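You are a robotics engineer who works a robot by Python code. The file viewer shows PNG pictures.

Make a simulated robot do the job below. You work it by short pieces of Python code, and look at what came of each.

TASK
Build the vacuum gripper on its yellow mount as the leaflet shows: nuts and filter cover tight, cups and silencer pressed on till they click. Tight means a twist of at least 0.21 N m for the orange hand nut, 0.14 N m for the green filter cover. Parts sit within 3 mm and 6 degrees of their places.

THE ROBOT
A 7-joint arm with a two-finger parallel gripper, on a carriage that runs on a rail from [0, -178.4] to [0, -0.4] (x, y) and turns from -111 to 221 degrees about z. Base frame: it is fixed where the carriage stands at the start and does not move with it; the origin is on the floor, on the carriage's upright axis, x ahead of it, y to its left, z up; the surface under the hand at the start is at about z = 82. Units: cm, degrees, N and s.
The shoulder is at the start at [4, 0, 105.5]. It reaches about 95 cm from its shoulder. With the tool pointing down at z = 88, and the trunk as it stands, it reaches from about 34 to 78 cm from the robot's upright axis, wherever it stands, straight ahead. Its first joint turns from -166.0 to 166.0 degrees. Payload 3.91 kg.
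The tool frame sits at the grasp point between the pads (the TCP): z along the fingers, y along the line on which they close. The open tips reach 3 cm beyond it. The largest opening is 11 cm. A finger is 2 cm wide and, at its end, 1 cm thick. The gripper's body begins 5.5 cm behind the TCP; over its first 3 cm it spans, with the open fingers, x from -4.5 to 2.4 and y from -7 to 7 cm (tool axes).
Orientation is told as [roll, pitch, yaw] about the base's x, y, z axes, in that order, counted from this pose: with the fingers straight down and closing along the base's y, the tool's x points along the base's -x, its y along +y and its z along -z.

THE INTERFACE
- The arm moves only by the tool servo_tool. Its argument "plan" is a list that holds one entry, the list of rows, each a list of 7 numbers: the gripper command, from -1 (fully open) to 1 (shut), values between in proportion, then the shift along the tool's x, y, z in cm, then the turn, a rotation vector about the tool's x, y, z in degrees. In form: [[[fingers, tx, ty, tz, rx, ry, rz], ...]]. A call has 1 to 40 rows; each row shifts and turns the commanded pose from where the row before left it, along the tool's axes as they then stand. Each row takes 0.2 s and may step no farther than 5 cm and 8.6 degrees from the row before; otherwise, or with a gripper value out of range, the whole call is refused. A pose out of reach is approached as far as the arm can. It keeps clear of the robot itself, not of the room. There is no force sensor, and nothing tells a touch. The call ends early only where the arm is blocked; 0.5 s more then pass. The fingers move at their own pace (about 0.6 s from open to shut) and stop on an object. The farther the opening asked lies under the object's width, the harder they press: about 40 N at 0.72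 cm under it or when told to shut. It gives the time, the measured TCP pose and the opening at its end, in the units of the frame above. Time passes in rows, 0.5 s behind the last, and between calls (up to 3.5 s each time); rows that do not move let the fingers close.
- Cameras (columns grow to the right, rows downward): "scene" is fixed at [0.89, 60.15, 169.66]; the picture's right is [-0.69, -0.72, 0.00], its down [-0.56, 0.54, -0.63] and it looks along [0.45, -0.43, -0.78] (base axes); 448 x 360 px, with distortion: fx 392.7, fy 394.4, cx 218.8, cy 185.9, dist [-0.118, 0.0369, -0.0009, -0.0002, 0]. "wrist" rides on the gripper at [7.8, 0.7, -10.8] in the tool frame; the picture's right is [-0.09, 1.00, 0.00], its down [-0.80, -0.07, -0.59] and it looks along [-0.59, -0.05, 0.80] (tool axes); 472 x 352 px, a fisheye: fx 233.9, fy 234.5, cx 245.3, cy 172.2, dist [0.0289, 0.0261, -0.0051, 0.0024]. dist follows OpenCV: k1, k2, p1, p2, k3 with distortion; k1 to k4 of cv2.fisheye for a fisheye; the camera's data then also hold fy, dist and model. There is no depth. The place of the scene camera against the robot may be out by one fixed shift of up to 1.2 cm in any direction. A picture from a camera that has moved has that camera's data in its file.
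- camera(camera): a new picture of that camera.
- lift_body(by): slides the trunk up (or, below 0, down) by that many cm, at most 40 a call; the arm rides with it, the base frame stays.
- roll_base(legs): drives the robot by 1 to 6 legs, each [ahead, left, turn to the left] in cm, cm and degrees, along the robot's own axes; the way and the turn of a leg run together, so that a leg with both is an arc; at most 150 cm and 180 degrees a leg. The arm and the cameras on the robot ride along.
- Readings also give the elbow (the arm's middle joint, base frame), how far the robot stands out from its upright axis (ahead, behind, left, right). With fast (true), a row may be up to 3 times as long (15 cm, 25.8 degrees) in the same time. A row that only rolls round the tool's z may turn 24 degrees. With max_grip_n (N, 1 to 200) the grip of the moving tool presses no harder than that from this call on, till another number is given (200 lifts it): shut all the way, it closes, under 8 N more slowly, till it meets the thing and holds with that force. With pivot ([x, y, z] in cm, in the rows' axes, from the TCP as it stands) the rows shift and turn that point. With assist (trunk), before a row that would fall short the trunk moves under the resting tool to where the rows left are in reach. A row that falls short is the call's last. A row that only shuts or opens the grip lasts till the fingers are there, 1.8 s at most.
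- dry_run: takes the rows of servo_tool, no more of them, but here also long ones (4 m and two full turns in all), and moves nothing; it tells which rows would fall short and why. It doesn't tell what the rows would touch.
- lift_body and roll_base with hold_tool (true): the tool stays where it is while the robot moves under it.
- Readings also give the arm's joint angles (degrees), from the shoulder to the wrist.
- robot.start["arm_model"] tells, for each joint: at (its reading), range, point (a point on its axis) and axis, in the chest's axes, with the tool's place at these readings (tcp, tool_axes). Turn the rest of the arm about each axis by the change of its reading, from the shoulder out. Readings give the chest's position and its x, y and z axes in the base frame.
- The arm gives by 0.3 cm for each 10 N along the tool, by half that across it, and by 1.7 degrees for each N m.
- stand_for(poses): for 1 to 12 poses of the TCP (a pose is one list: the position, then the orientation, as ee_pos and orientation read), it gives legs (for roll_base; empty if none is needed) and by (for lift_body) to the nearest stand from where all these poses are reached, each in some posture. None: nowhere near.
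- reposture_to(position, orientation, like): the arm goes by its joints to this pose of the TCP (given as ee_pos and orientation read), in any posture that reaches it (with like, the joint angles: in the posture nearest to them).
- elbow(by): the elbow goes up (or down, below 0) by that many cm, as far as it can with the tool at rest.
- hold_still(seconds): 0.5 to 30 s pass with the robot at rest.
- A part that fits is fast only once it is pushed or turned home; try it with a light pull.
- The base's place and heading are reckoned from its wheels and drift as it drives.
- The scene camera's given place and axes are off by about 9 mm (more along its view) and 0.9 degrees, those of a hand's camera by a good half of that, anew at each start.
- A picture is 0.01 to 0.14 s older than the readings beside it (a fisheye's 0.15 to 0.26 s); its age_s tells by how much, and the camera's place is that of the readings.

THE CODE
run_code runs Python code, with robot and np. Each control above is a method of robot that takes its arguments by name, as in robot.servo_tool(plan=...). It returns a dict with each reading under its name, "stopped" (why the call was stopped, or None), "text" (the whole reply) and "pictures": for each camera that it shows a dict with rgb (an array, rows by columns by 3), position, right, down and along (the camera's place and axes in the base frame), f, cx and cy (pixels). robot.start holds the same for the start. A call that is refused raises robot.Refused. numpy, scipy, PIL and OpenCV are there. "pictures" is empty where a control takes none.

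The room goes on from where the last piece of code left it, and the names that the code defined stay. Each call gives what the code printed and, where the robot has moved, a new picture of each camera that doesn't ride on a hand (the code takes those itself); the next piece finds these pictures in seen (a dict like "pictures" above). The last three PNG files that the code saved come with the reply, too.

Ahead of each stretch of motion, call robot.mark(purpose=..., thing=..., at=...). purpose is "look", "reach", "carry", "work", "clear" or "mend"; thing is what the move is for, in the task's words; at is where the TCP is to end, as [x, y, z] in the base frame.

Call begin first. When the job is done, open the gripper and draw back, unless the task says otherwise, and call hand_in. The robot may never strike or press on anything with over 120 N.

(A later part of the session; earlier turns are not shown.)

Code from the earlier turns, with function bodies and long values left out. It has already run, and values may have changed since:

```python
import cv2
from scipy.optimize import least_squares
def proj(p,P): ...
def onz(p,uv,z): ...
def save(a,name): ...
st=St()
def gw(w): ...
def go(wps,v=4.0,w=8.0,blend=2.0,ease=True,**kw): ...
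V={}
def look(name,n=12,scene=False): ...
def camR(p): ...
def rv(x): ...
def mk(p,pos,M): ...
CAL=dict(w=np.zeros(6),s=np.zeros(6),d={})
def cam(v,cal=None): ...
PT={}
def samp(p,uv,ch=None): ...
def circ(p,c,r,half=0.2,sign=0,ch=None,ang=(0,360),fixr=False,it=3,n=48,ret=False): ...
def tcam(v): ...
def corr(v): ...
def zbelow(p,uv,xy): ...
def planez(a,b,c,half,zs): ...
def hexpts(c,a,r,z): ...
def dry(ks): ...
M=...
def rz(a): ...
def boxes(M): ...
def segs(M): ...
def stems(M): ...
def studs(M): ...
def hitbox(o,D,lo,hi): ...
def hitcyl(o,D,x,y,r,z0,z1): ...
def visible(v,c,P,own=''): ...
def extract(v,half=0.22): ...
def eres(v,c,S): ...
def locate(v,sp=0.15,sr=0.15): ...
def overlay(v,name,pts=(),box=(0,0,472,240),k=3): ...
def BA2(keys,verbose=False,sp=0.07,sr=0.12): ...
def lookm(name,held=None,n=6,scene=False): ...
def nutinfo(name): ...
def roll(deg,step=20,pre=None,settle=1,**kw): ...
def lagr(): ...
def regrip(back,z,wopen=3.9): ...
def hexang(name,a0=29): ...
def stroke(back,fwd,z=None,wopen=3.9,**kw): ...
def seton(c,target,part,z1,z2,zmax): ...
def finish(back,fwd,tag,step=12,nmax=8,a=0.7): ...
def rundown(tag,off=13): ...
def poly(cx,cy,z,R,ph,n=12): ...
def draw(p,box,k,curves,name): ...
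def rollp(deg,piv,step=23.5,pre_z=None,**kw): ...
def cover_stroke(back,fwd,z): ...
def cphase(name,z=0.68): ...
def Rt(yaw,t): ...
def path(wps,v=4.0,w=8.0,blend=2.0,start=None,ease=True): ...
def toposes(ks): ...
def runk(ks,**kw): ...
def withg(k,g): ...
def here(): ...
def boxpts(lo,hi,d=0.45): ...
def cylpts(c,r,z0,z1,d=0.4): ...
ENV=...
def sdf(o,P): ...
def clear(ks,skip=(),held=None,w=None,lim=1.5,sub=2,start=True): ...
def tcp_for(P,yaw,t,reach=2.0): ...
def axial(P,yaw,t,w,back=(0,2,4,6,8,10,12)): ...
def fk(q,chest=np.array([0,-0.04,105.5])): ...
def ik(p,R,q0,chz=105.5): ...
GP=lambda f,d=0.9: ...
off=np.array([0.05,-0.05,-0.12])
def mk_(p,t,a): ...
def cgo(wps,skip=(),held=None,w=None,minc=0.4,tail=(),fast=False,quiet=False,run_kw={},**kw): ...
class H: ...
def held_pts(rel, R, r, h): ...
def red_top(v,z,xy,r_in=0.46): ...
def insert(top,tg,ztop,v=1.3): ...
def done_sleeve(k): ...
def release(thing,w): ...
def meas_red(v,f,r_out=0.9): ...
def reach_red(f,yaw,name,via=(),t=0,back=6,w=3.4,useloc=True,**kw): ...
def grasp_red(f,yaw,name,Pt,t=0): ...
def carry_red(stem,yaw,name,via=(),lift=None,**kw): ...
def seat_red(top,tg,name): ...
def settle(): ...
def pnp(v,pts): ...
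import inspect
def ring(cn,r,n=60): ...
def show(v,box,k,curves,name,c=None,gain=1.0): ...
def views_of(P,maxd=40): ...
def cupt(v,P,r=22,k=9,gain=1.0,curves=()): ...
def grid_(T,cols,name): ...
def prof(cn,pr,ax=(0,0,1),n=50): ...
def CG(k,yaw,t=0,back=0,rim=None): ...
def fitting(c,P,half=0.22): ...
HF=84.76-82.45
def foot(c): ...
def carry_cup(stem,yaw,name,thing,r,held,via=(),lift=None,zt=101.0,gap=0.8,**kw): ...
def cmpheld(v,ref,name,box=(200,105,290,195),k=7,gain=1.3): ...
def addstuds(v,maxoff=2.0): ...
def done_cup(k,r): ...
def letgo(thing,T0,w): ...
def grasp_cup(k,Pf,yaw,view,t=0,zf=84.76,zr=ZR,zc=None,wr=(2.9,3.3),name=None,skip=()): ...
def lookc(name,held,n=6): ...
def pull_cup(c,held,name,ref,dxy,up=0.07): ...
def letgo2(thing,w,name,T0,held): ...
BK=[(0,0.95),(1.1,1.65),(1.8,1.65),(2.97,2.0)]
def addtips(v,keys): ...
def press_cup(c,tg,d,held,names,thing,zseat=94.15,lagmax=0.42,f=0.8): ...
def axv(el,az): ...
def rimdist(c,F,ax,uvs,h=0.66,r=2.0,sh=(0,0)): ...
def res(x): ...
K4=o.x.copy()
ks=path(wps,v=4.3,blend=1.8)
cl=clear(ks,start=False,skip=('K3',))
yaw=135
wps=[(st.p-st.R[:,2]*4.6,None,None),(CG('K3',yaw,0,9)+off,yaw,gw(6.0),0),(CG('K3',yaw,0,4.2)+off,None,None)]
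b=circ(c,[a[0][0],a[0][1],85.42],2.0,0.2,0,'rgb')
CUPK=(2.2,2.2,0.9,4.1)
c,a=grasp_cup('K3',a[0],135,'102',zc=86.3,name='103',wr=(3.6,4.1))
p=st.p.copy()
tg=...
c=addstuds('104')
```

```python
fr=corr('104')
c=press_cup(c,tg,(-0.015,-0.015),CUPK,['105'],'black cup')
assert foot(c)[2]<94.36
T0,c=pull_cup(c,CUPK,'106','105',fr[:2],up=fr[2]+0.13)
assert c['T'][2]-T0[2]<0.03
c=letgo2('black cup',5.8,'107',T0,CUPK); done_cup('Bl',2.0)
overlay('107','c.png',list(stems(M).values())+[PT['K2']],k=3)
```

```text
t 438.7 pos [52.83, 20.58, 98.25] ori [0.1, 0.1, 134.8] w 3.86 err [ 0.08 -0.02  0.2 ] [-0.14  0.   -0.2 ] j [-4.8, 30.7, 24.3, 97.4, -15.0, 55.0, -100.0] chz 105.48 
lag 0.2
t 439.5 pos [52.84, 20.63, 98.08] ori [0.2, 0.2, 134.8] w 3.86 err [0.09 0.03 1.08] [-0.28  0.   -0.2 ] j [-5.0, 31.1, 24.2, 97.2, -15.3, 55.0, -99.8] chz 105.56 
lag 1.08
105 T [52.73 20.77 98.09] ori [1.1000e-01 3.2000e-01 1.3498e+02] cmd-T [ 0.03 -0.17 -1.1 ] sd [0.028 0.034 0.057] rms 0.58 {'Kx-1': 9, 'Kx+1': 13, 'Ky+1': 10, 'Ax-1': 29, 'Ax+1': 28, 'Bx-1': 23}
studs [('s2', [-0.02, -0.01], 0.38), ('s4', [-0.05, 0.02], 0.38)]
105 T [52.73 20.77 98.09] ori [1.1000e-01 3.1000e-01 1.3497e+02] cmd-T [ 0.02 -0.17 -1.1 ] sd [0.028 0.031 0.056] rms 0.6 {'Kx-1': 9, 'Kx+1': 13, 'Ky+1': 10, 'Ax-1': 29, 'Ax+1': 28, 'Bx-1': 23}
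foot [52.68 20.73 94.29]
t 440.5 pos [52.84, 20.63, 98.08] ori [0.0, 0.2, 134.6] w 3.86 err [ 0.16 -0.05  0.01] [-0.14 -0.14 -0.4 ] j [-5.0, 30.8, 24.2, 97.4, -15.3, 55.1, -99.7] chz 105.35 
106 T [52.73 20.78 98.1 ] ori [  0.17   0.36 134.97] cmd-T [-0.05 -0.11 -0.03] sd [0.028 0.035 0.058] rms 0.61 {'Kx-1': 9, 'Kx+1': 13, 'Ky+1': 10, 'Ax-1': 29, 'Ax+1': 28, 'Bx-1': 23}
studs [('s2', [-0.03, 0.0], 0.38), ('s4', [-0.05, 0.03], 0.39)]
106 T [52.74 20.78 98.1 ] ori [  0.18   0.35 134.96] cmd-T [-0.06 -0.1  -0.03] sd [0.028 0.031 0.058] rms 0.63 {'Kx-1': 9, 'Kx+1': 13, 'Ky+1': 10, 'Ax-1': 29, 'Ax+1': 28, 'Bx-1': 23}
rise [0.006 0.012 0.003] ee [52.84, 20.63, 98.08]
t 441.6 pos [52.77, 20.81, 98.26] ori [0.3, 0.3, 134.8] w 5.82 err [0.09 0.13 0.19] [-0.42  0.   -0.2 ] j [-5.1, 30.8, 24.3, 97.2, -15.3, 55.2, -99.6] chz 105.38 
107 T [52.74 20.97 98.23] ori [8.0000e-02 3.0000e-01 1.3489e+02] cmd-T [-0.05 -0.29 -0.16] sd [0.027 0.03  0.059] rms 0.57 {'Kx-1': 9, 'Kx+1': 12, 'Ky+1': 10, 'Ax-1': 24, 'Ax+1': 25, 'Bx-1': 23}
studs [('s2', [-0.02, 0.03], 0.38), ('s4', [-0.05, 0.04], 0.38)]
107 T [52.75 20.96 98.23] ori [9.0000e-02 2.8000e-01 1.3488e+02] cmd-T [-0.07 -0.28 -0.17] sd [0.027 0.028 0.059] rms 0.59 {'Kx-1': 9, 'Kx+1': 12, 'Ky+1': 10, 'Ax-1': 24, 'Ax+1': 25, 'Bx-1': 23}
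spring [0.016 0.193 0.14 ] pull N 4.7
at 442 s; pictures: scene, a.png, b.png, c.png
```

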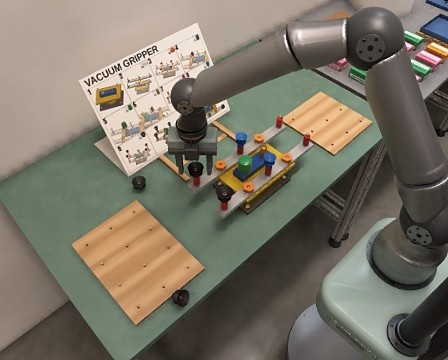

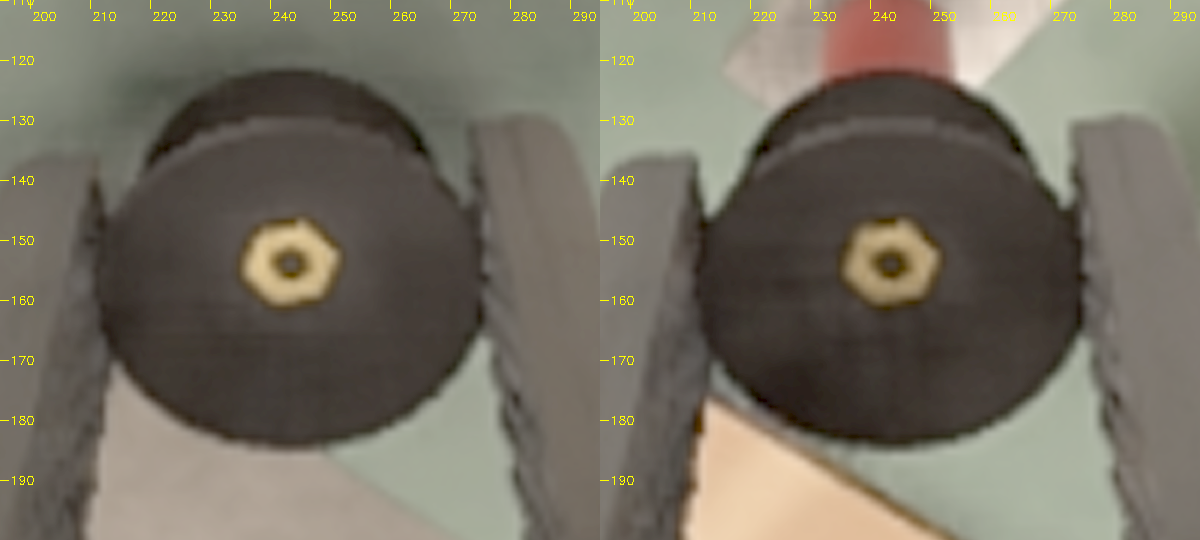

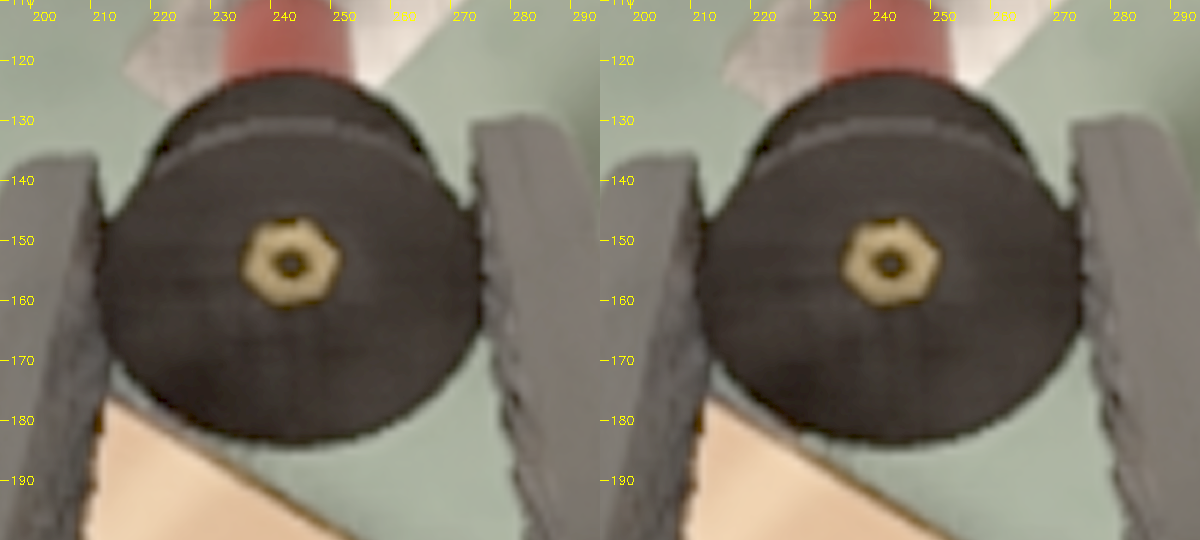

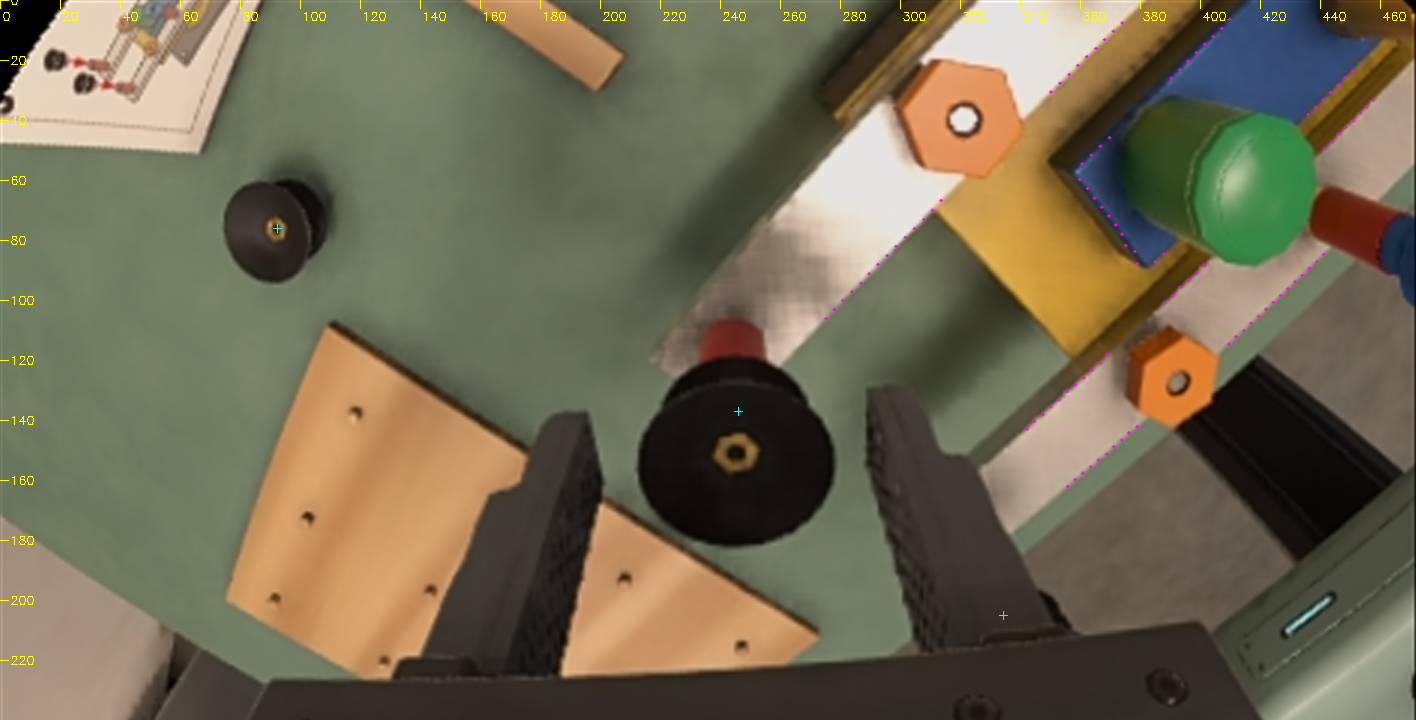

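```python
c=cam('107'); a=fitting(c,PT['K2']); print('K2',a); PT['K2']=a[0].copy(); ENV['K2']=('c',PT['K2'][:2],2.0,82.4,85.5)
print('Bl cup',fitting(c,np.r_[stems(M)['Bl'][:2],96.46]))
yaw=135
wps=[(np.r_[st.p[:2],102.2],None,None),(CG('K2',yaw,0,12)+off,yaw,gw(5.8),0),(CG('K2',yaw,0,4.2)+off,None,None)]
ks=path(wps+[(CG('K2',yaw,0,0)+off,None,None)],v=4.3,blend=1.6); r=dry(ks); assert 'every row is in reach' in r['text']
mk_('reach','black cup',CG('K2',yaw))
cgo(wps,v=4.3,blend=1.6,minc=0.3); settle()
look('108',8); c=cam('108'); print(c['T'],st.p)
a=fitting(c,PT['K2'],0.35); a=fitting(c,a[0]); print(a)
b=circ(c,[a[0][0],a[0][1],85.42],2.0,0.2,0,'rgb'); print(b)
overlay('108','a.png',[PT['K2']],k=3)
save(cupt('108',a[0],40,9,2.0,prof([a[0][0],a[0][1],82.45],BK)),'b.png')
```

```text
K2 (array([68.23130025, 29.32494221, 84.76      ]), 0.44482181289701095, 0.01057808508383501)
Bl cup (array([52.64854512, 20.81087262, 96.46      ]), 0.45215145529847384, 0.013648292905905857)
every row is in reach
clear {'cupBl': (0.67, 'finger')}
t 443.9 pos [68.37, 29.27, 90.79] ori [-0.1, 0.0, 134.8] w 5.82 err [ 0.09 -0.    0.26] [ 0.07 -0.07 -0.2 ] j [-16.8, 63.6, 20.0, 47.2, -19.0, 71.5, -102.6] chz 105.52 
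[68.20448881 29.33544576 90.77004571] [68.28130025 29.27494221 90.53      ]
(array([67.92591441, 29.24855595, 84.76      ]), 0.4477030165180094, 0.013112561859571187)
(array([67.9384127 , 29.23850285, 85.42      ]), 2.004324397233012, 0.010038576307515257)
at 444 s; pictures: scene, a.png, b.png
```

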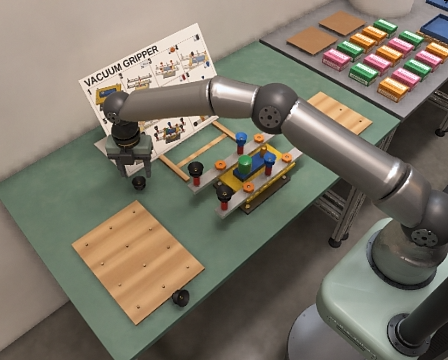

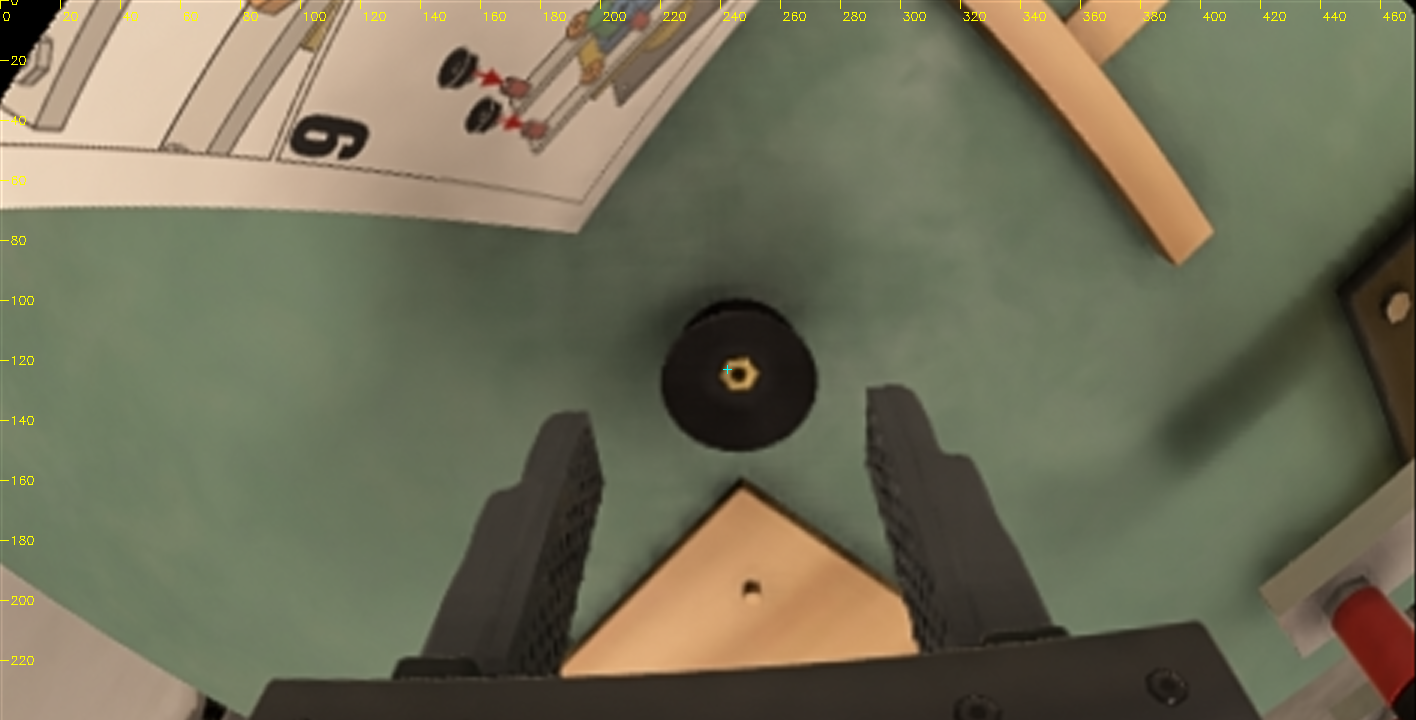

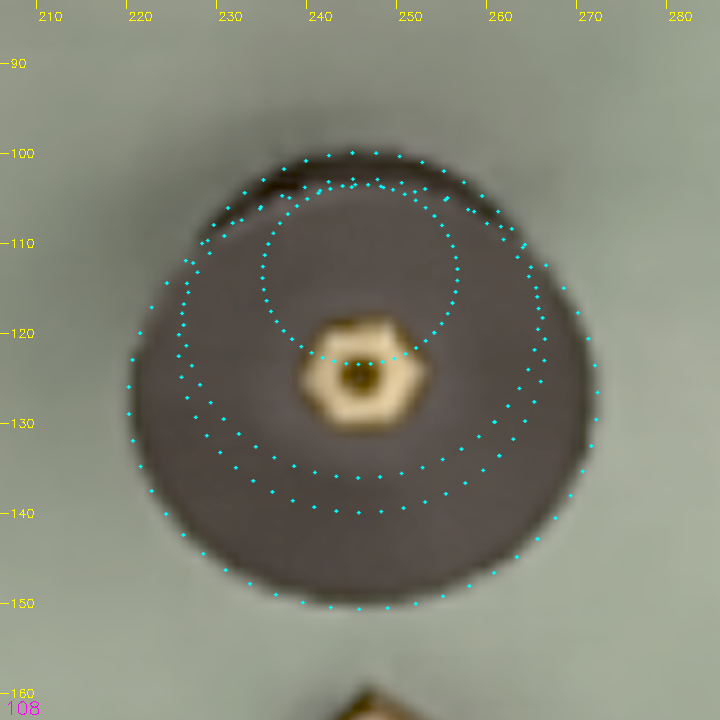

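```python
c,a=grasp_cup('K2',a[0],135,'108',zc=86.3,name='109',wr=(3.6,4.1))
assert np.linalg.norm(H.fit-[0,0.04,1.7])<0.4
cmpheld('109','103','c.png',**H.cmp)
u=H.fit-tcam('109')['position']; H.fit=H.fit+u*(1.6-H.fit[2])/u[2]; print(H.fit)   # same grip height as the cups before
p=st.p.copy(); tg=stems(M)['Br']
c,tg=carry_cup('Br',125,'110','black cup',2.0,CUPK,skip=('table',),lift=p+[0,0,4.5],via=[(np.array([62.0,14.0,101.2]),None,None)],zt=101.4)
c=addstuds('110'); print(foot(c),tg)
show('110',(220,95,265,140),16,[ring([tg[0],tg[1],94.15],0.9),ring([tg[0],tg[1],94.15],0.46,30),ring([tg[0],tg[1],91.2],0.9)],'c.png',gain=1.3);
cmpheld('110','104','b.png',**H.cmp)
```

```text
clear {'table': (0.85, 'finger')}
t 446.4 pos [68.07, 29.04, 86.51] ori [0.0, 0.1, 134.8] w 3.71 err [ 0.07 -0.15  0.21] [-0.07 -0.07 -0.2 ] j [-16.6, 65.9, 19.5, 49.7, -19.5, 66.9, -102.0] chz 105.52 
T [67.91 29.36 86.45] fit (array([67.85558715, 29.36226162, 84.76      ]), 0.4512414881627459, 0.012609898410953946)
[-0.04594017  0.04166196  1.69143208] [ 2.41808805e-03 -5.92571347e-04 -9.99996901e-01]
[0.01099843 0.04694195 1.6       ]
t 449.7 pos [52.68, -11.28, 99.65] ori [0.3, 0.1, 125.0] w 3.71 err [0.13 0.09 0.19] [-0.25  0.19 -0.  ] j [28.1, 25.0, 19.0, 102.9, -10.1, 53.9, -129.8] chz 105.52 
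110 T [ 52.55 -11.31  99.63] ori [3.2000e-01 1.1000e-01 1.2505e+02] cmd-T [ 0.   -0.06 -0.17] sd [0.099 0.15  0.121] rms 0.21 {'Ax-1': 3}
foot [ 52.5  -11.36  95.72] axis [0.005 0.003 1.   ] target [ 52.52 -11.37  94.95]
studs []
110 T [ 52.55 -11.31  99.63] ori [3.2000e-01 1.1000e-01 1.2505e+02] cmd-T [ 0.   -0.06 -0.17] sd [0.099 0.15  0.121] rms 0.23 {'Ax-1': 3}
[ 52.50183301 -11.35732276  95.71881412] [ 52.5181381  -11.37222602  94.95      ]
at 450 s; pictures: scene, a.png, c.png, b.png
```

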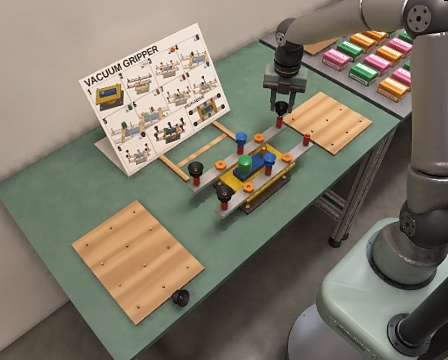

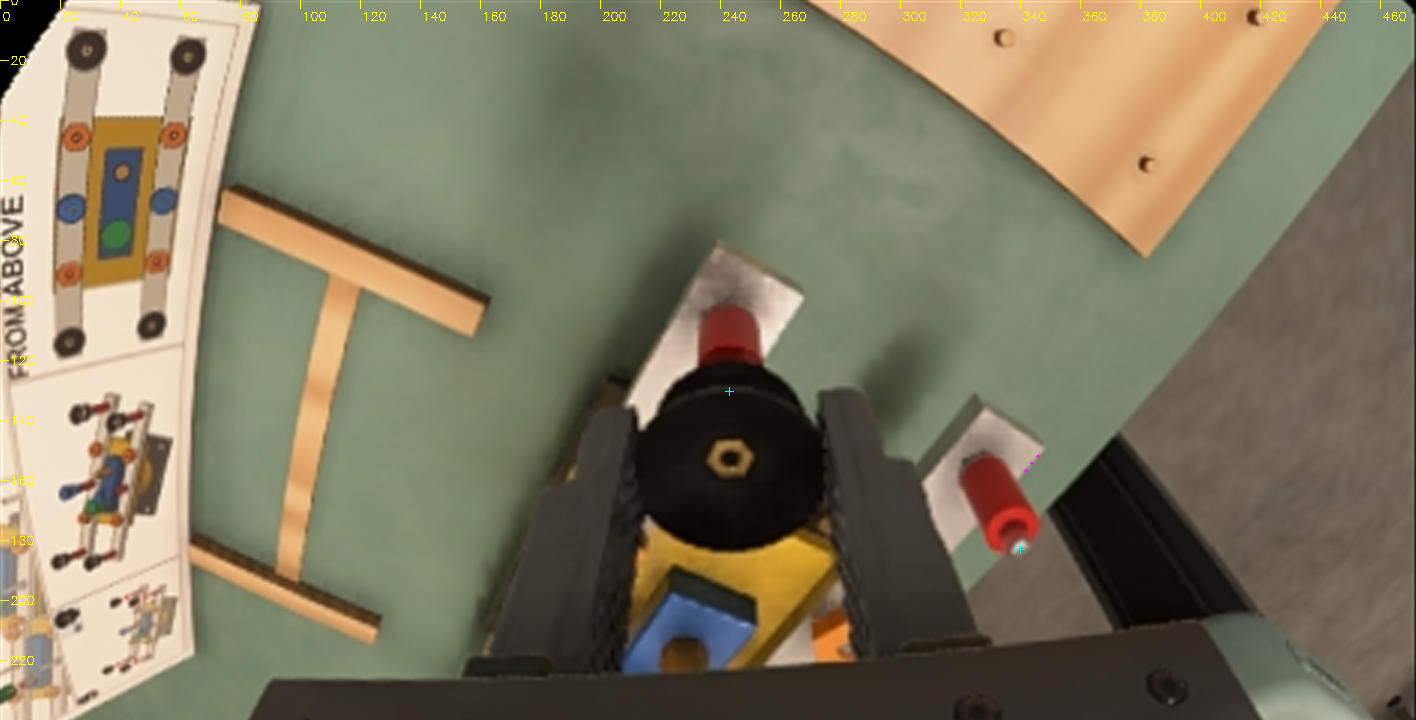

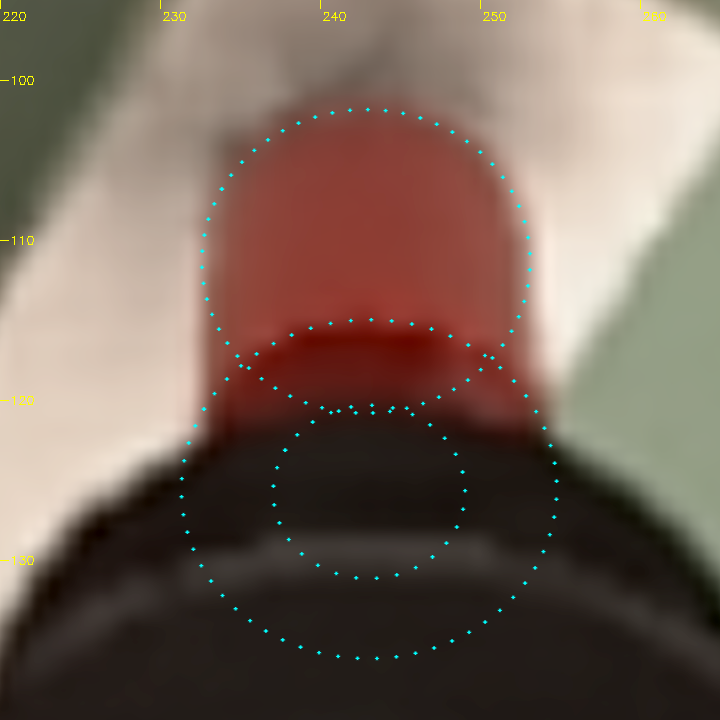

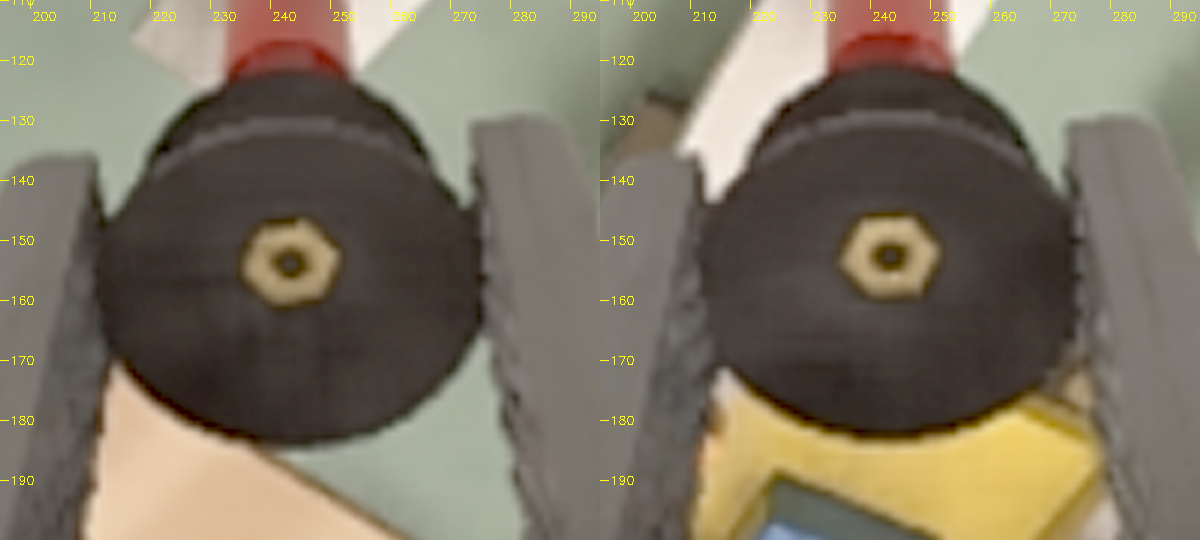

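```python
def relmove(v0,v1,feats):
    c0=cam(v0); g=lambda v:np.clip(V[v]['rgb'].mean(-1),0,255).astype(np.float32)
    A,B=g(v0),g(v1); P=[];U=[];U0=[]
    for X in feats:
        u=proj(c0,X)[0]
        if not(10<u[0]<462 and 10<u[1]<218): continue
        r=7; xs=np.arange(-r,r+0.1,0.5); GX,GY=np.meshgrid(xs,xs); s=lambda I,o:cv2.remap(I,(GX+o[0]).astype(np.float32),(GY+o[1]).astype(np.float32),cv2.INTER_CUBIC)
        from scipy.ndimage import map_coordinates
        s=lambda I,o:map_coordinates(I[max(0,int(u[1])-16):int(u[1])+17,max(0,int(u[0])-16):int(u[0])+17],[GY+o[1]-max(0,int(u[1])-16),GX+o[0]-max(0,int(u[0])-16)],order=3,mode='nearest')
        t=s(A,u); o=least_squares(lambda x:(s(B,u+x[:2])*x[2]+x[3]-t).ravel(),[0,0,1,0],x_scale=[1,1,0.1,10],diff_step=None)
        P.append(X);U.append(u+o.x[:2])
    P=np.array(P);U=np.array(U)
    def res(d):
        q=dict(c0); Rr=rv(d[3:]); pos=c0['T']+d[:3]+Rr@(c0['position']-c0['T']); q=mk(V[v0],pos,Rr@camR(c0)); return (proj(q,P)-U).ravel()/0.05
    o=least_squares(res,np.zeros(6),loss='soft_l1'); print(v0,'->',v1,'move',np.round(o.x,3),'n',len(P),'rms px',round(float(np.sqrt(np.mean(o.fun**2))*0.05),3),'sd',np.round(np.sqrt(np.diag(np.linalg.inv(o.jac.T@o.jac)))[:3],3)); return o.x
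c=cam('110')
FE=[onz(c,np.array(u,float),z) for u,z in [((238,83),90.58),((267,99),90.58),((327,136),90.58),((347,149),90.58),((340,183),94.9),((335,174),94.15),((225,191),91.1),((382,85),83.15),((382,54),83.5),((334,12),83.5),((158,111),83.4),((74,72),83.4),((125,213),83.4),((96,192),83.4),((62,19),84.5),((50,108),85.5),((243,104),91.2)]]
FE=[np.ravel(f) for f in FE]; print(np.round(FE,1))
relmove('105','106',[np.ravel(onz(cam('105'),np.array(u,float),z)) for u,z in [((321,40),91.9),((392,127),91.9),((214,119),90.58),((110,108),83.15),((76,200),83.15),((200,29),83.4),((92,76),84.8),((356,57),91.1),((313,70),89.4),((272,212),83.15),((66,50),82.5)]]);
fr=corr('110')
c=press_cup(c,tg,(0.01,-0.01),CUPK,['111'],'black cup'); print(st.last['ee_pos'])
overlay('111','b.png',list(stems(M).values())+FE,k=3)
```

```text
[[ 54.1 -13.3  90.6]
 [ 51.1 -13.3  90.6]
 [ 43.9 -13.2  90.6]
 [ 41.  -13.2  90.6]
 [ 42.3 -11.3  94.9]
 [ 42.8 -11.5  94.2]
 [ 49.7  -2.3  91.1]
 [ 37.5 -21.5  83.2]
 [ 40.5 -24.4  83.5]
 [ 48.5 -24.4  83.5]
 [ 60.5  -3.7  83.4]
 [ 73.4  -3.9  83.4]
 [ 60.6  18.   83.4]
 [ 66.7  15.8  83.4]
 [ 76.  -10.2  84.5]
 [ 75.1   1.4  85.5]
 [ 52.9 -12.   91.2]]
105 -> 106 move [-0.001  0.001  0.004 -0.02  -0.004 -0.001] n 11 rms px 0.025 sd [0.005 0.004 0.005]
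t 451.2 pos [52.71, -11.38, 98.31] ori [0.3, 0.1, 125.0] w 3.71 err [0.15 0.   0.17] [-0.25  0.19 -0.  ] j [27.9, 26.1, 18.8, 103.6, -10.6, 52.1, -129.3] chz 105.52 
lag 0.17
t 452.2 pos [52.52, -11.4, 98.1] ori [0.1, 0.3, 124.9] w 3.71 err [-0.04 -0.02  1.01] [-0.3  -0.09 -0.1 ] j [27.9, 26.3, 18.8, 103.8, -10.7, 51.5, -129.2] chz 105.54 
lag 1.01
111 T [ 52.49 -11.19  98.14] ori [-9.0000e-02  4.1000e-01  1.2491e+02] cmd-T [ 0.08 -0.19 -1.05] sd [0.074 0.074 0.099] rms 0.37 {'Py-1': 3, 'Ax-1': 3, 'Ax+1': 3}
studs []
111 T [ 52.49 -11.19  98.14] ori [-8.0000e-02  4.1000e-01  1.2491e+02] cmd-T [ 0.07 -0.19 -1.05] sd [0.074 0.074 0.099] rms 0.38 {'Py-1': 3, 'Ax-1': 3, 'Ax+1': 3}
foot [ 52.48 -11.25  94.23]
[52.52, -11.4, 98.1]
at 452 s; pictures: scene, a.png, b.png
```

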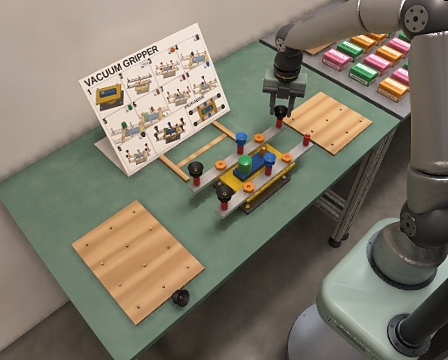

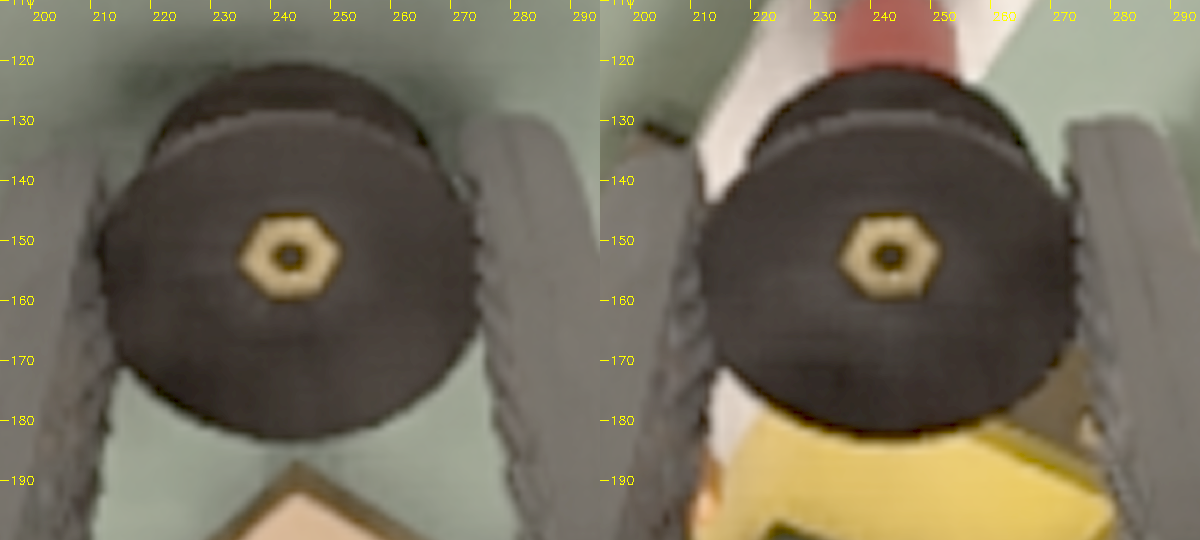

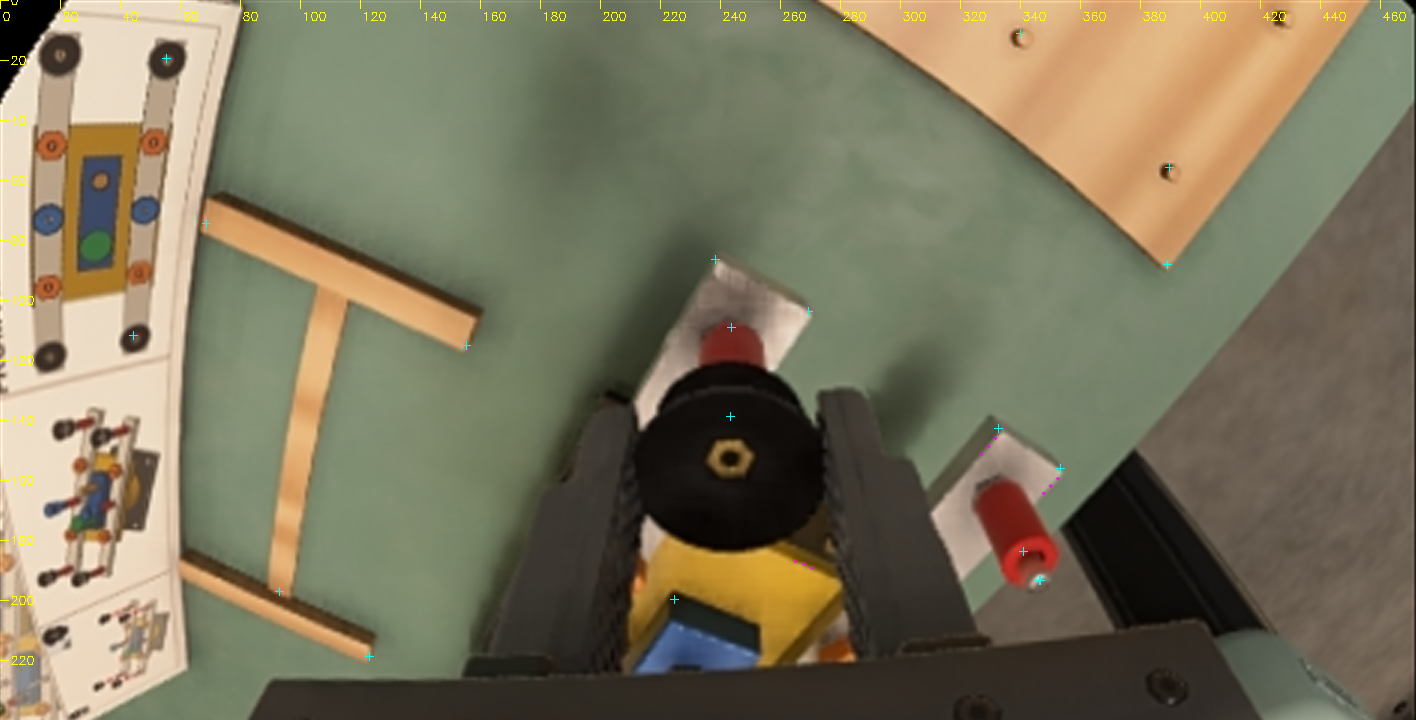

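```python
src=inspect.getsource(relmove).replace("[0,0,1,0],x_scale","list(proj(cam(v1),X)[0]-u)+[1,0],x_scale").replace("-16","-24").replace("+17","+25"); exec(src)
d=relmove('110','111',FE[:6]+FE[7:14]); Tseat=cam('110')['T']+d[:3]; print(Tseat)
assert np.linalg.norm(Tseat-cam('111')['T'])<0.25
Tseat=(2*Tseat+cam('111')['T'])/3
go([(Tseat+fr+[0,0,0.15],None,None)],v=0.45); settle()
look('112',8); CAL['d']['112']=CAL['d']['111'].copy(); d=relmove('111','112',FE[:6]+FE[7:16]); print(st.last['ee_pos'])
cmpheld('112','111','b.png',**H.cmp)
assert d[2]<0.03
mk_('clear','black cup',[st.p[0],st.p[1],102]); k=here(); k[4]=gw(5.8); runk([k],max_grip_n=200)
look('113',8); d=relmove('112','113',FE[:6]+FE[7:16]); print('pull N',d[2]/0.03); done_cup('Br',2.0)
overlay('113','a.png',[],k=3)
```

```text
110 -> 111 move [-0.009  0.041 -1.478  0.011 -0.382 -0.083] n 13 rms px 0.081 sd [0.006 0.005 0.005]
[ 52.54253552 -11.26482195  98.15025766]
t 453.2 pos [52.51, -11.4, 98.11] ori [-0.2, 0.2, 125.0] w 3.71 err [-0.02 -0.09 -0.02] [-0.05 -0.28  0.  ] j [28.1, 25.9, 18.9, 104.1, -10.5, 51.4, -129.4] chz 105.51 
111 -> 112 move [ 0.027  0.019  0.008  0.079 -0.078 -0.047] n 14 rms px 0.126 sd [0.007 0.006 0.005]
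[52.51, -11.4, 98.11]
t 454.3 pos [52.48, -11.33, 98.33] ori [-0.2, 0.2, 125.0] w 5.8 err [-0.05 -0.02  0.2 ] [-0.05 -0.28  0.  ] j [28.2, 25.8, 19.0, 104.1, -10.4, 51.5, -129.4] chz 105.54 
112 -> 113 move [-0.151 -0.01   0.156  0.08  -0.051 -0.046] n 14 rms px 0.159 sd [0.01  0.006 0.007]
pull N 5.1868089296070545
at 454 s; pictures: scene, b.png, a.png
```

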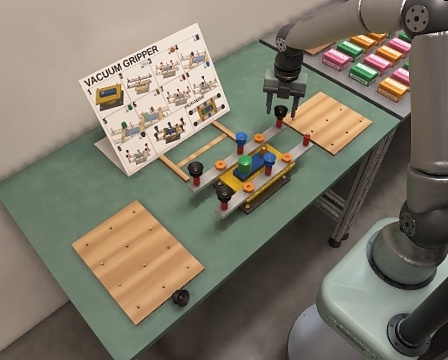

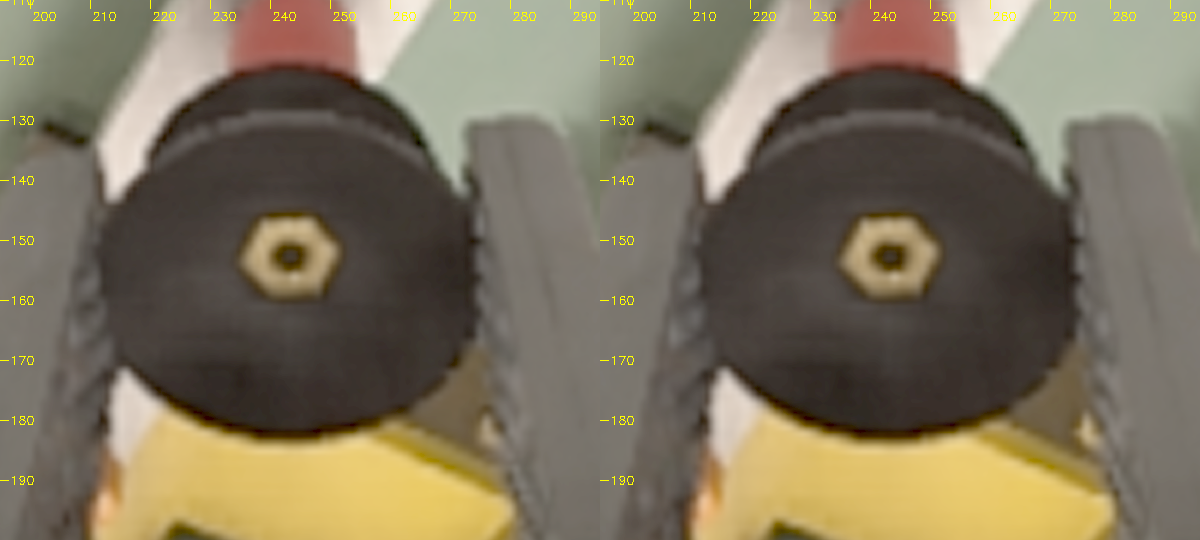

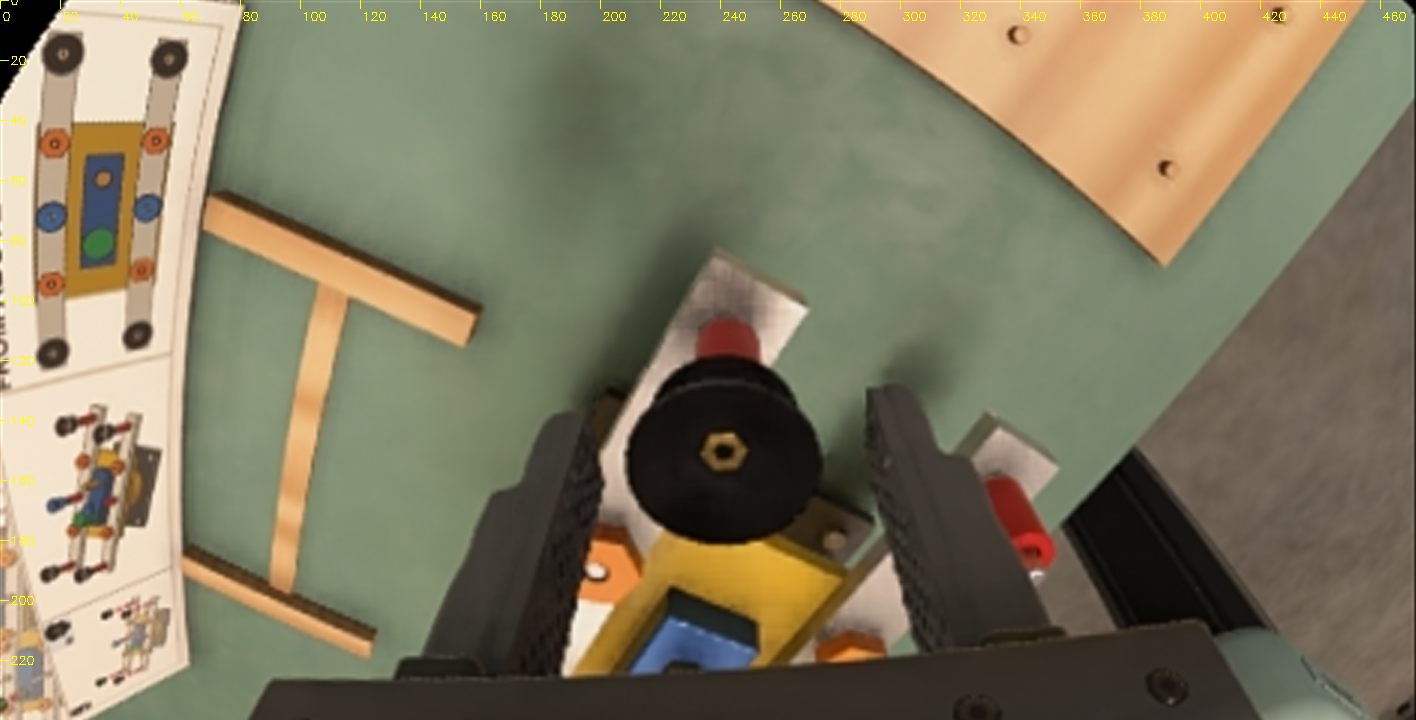

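```python
def basis(ax):
    u=np.cross(ax,[0.3,1,0.1]); u/=np.linalg.norm(u); return u,np.cross(ax,u)
def cupfit(c,F,ax,held=False,it=4,half=2.2,zprior=None,verbose=True):
    F=np.array(F,float); ax=np.array(ax,float)/np.linalg.norm(ax); G=np.clip(c['rgb'],1,255).astype(np.float32)
    from scipy.ndimage import map_coordinates
    L=np.sqrt(G.mean(-1)); Y=G@np.array([1,0.3,-0.8],np.float32)
    for i in range(it):
        u,w=basis(ax); a=np.linspace(0,2*np.pi,72,endpoint=False); N=np.cos(a)[:,None]*u+np.sin(a)[:,None]*w
        rim=proj(c,F+0.66*ax+2.0*N); poly=rim.astype(np.float32)[:,None,:]; bel=proj(c,F+(1.1-HF)*ax+1.65*N)
        obs=[]
        for nm,h,r in (('rim',0.66,2.0),('bel',1.1-HF,1.65),('fit',0,0.45)):
            P=F+h*ax+r*N; uv=proj(c,P); tg_=np.roll(uv,-1,0)-np.roll(uv,1,0); n=np.stack([tg_[:,1],-tg_[:,0]],-1); n/=np.linalg.norm(n,axis=1)[:,None]; n*=np.sign(((uv-uv.mean(0))*n).sum(1))[:,None]
            t=np.linspace(-half,half,33); S=uv[:,None,:]+t[None,:,None]*n[:,None,:]
            g=map_coordinates(Y if nm=='fit' else L,[S[...,1],S[...,0]],order=3,mode='nearest'); d=np.gradient(g,axis=1)*(-1 if nm=='fit' else 1)
            for j in range(len(a)):
                if nm=='bel' and cv2.pointPolygonTest(poly,tuple(map(float,uv[j])),True)>-2.2: continue
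                if nm=='rim' and cv2.pointPolygonTest(bel.astype(np.float32)[:,None,:],tuple(map(float,uv[j])),True)>-2.0: continue
                if nm=='rim' and held and abs(n[j,0])>0.78: continue
                k=d[j,1:-1].argmax()+1; pk=d[j,k]
                if pk<=0.02: continue
                ww=np.clip(d[j]-0.5*pk,0,None); obs.append((nm,h,r,N[j],uv[j]+n[j]*(ww@t)/ww.sum(),n[j]))
        Hh=np.array([o[1] for o in obs]);Rr=np.array([o[2] for o in obs]);NN=np.array([o[3] for o in obs]);U=np.array([o[4] for o in obs]);nn=np.array([o[5] for o in obs]); isf=np.array([o[0]=='fit' for o in obs])
        def res(x):
            R=rv(x[3]*u+x[4]*w); P=F+x[:3]+(Hh[:,None]*ax+(Rr+isf*x[5])[:,None]*NN)@R.T
            r=((proj(c,P)-U)*nn).sum(1)/np.where(isf,0.5,0.2)
            return r if zprior is None else np.r_[r,((F+x[:3]-zprior[0])@zprior[1])/zprior[2]]
        o=least_squares(res,np.zeros(6),loss='soft_l1'); F=F+o.x[:3]; ax=rv(o.x[3]*u+o.x[4]*w)@ax; half=max(1.6,half*0.8)
    if verbose: print('F',np.round(F,2),'ax',np.round(ax,3),{k:sum(q[0]==k for q in obs) for k in ('rim','bel','fit')},'rms',round(float(np.sqrt(np.mean(o.fun**2))),2))
    return F,ax
for v in ['102','108']:
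    c=cam(v); F0=fitting(c,[48.05,58.22,84.76] if v=='102' else [67.93,29.25,84.76])[0]; print(v,np.round(F0,2)); cupfit(c,F0,[0,0,1.])
for v in ['103','104','105','109','110','111']:
    print(v,end=' '); cupfit(tcam(v),[0,0.04,1.6],[0,0,-1.],held=True)
ax=axv(K4[3],K4[4]); cv=prof(K4[:3]-HF*ax,[(0,0.87),(0.8,0.87),(1.1,1.65),(1.8,1.65),(2.97,2.0)],ax)
save(cupt('102',K4[:3],30,10,2.2,cv),'a.png')
def KG(F,ax,back,yaw=None,t=None):
    az=np.degrees(np.arctan2(ax[1],ax[0]))%360; t=90-np.degrees(np.arcsin(ax[2])) if t is None else t; yaw=az if yaw is None else yaw
    return tcp_for(F+0.68*ax,yaw,t,1.0+back),yaw,t
P,yaw,t=KG(K4[:3],ax,0); print(P,yaw,t,clear([np.r_[KG(K4[:3],ax,b)[0],yaw,gw(5.8),t] for b in (0,2,4,6,8)],skip=('K4',),start=False,lim=2.5))
wps=[(np.r_[st.p[:2],102.4],None,None),(np.array([38.5,22,102.4]),172,None,32),(KG(K4[:3],ax,7)[0]+[0,0,3],yaw,gw(6.0),t),(KG(K4[:3],ax,4.2)[0],None,None),(P,None,None)]
ks=path(wps,v=4.3,blend=1.8); print(len(ks),clear(ks,start=False,skip=('K4',))); r=dry(ks)
```

```text
102 [48.06 58.22 84.76]
F [48.03 58.24 84.68] ax [-0.017  0.014  1.   ] {'rim': 51, 'bel': 18, 'fit': 72} rms 0.68
108 [67.93 29.25 84.76]
F [67.92 29.26 84.7 ] ax [-0.015  0.017  1.   ] {'rim': 51, 'bel': 18, 'fit': 72} rms 0.55
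103 F [-0.03  0.04  1.54] ax [-0.038 -0.    -0.999] {'rim': 25, 'bel': 28, 'fit': 72} rms 0.77
104 F [-0.07  0.04  1.61] ax [-0.021  0.007 -1.   ] {'rim': 25, 'bel': 27, 'fit': 72} rms 1.1
105 F [-0.08  0.05  1.62] ax [-0.023  0.004 -1.   ] {'rim': 25, 'bel': 27, 'fit': 72} rms 0.72
109 F [0.01 0.04 1.6 ] ax [-0.041 -0.02  -0.999] {'rim': 25, 'bel': 28, 'fit': 72} rms 0.8
110 F [-0.02  0.05  1.67] ax [-0.018 -0.007 -1.   ] {'rim': 25, 'bel': 26, 'fit': 72} rms 0.77
111 F [-0.02  0.05  1.66] ax [-0.018 -0.006 -1.   ] {'rim': 25, 'bel': 26, 'fit': 72} rms 0.64
[32.80239395 41.90713212 85.32568308] 199.05767109128035 59.937533908832116 {'boardL': (0.19, 'finger'), 'table': (0.51, 'finger')}
19 {'boardL': (0.17, 'finger'), 'table': (0.51, 'finger'), 'cupBr': (0.85, 'finger')}
every row is in reach
at 454 s; pictures: scene, a.png
```

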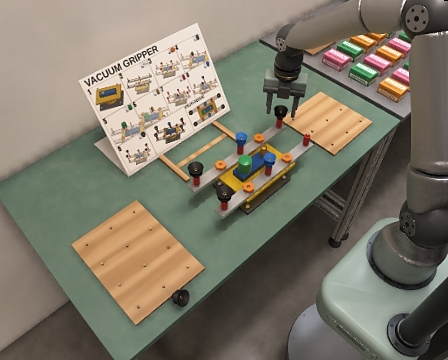

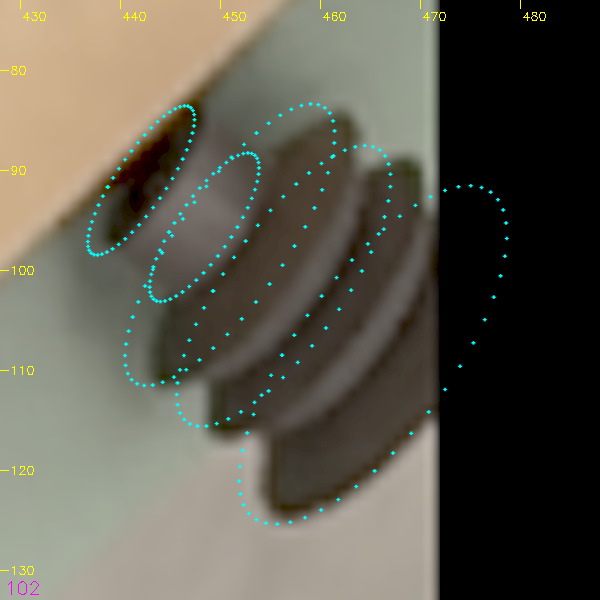

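```python
offt=np.array([-0.3,-0.12,-0.25])
mk_('reach','black cup',P)
wps=[(np.r_[st.p[:2],102.6],None,None),(np.array([38.5,22,102.4]),172,None,32),(KG(K4[:3],ax,7)[0]+[0,0,3]+offt,yaw,gw(6.0),t),(KG(K4[:3],ax,4.2)[0]+offt,None,None)]
cgo(wps,v=4.3,blend=1.8,minc=0.4); settle()
look('114',10); c=cam('114'); print(c['T'],st.p)
F0=fitting(c,K4[:3],0.4)[0]
F,a4=cupfit(c,F0,ax,half=3.0,it=6); print(np.degrees(np.arcsin(a4[2])),np.degrees(np.arctan2(a4[1],a4[0]))%360)
BK2=[(0,0.87),(1.1,1.65),(2.97,2.0)]
overlay('114','a.png',[K4[:3]],k=3)
save(cupt('114',F,40,9,2.0,prof(F-HF*a4,BK2,a4)),'b.png')
```

```text
clear {'cupBr': (0.85, 'finger')}
t 458.4 pos [29.12, 40.65, 87.4] ori [-0.1, 60.0, -160.8] w 5.89 err [0.05 0.05 0.22] [ 0.07 -0.04  0.23] j [-45.9, 45.4, 33.8, 132.9, -121.7, 75.4, -20.4] chz 105.54 
[28.91918258 40.6383183  87.18995629] [29.06661266 40.60022809 87.17964737]
F [33.61 42.06 84.04] ax [-0.801 -0.285  0.526] {'rim': 52, 'bel': 14, 'fit': 72} rms 1.98
31.73297235566233 199.61008017558987
at 459 s; pictures: scene, a.png, b.png
```

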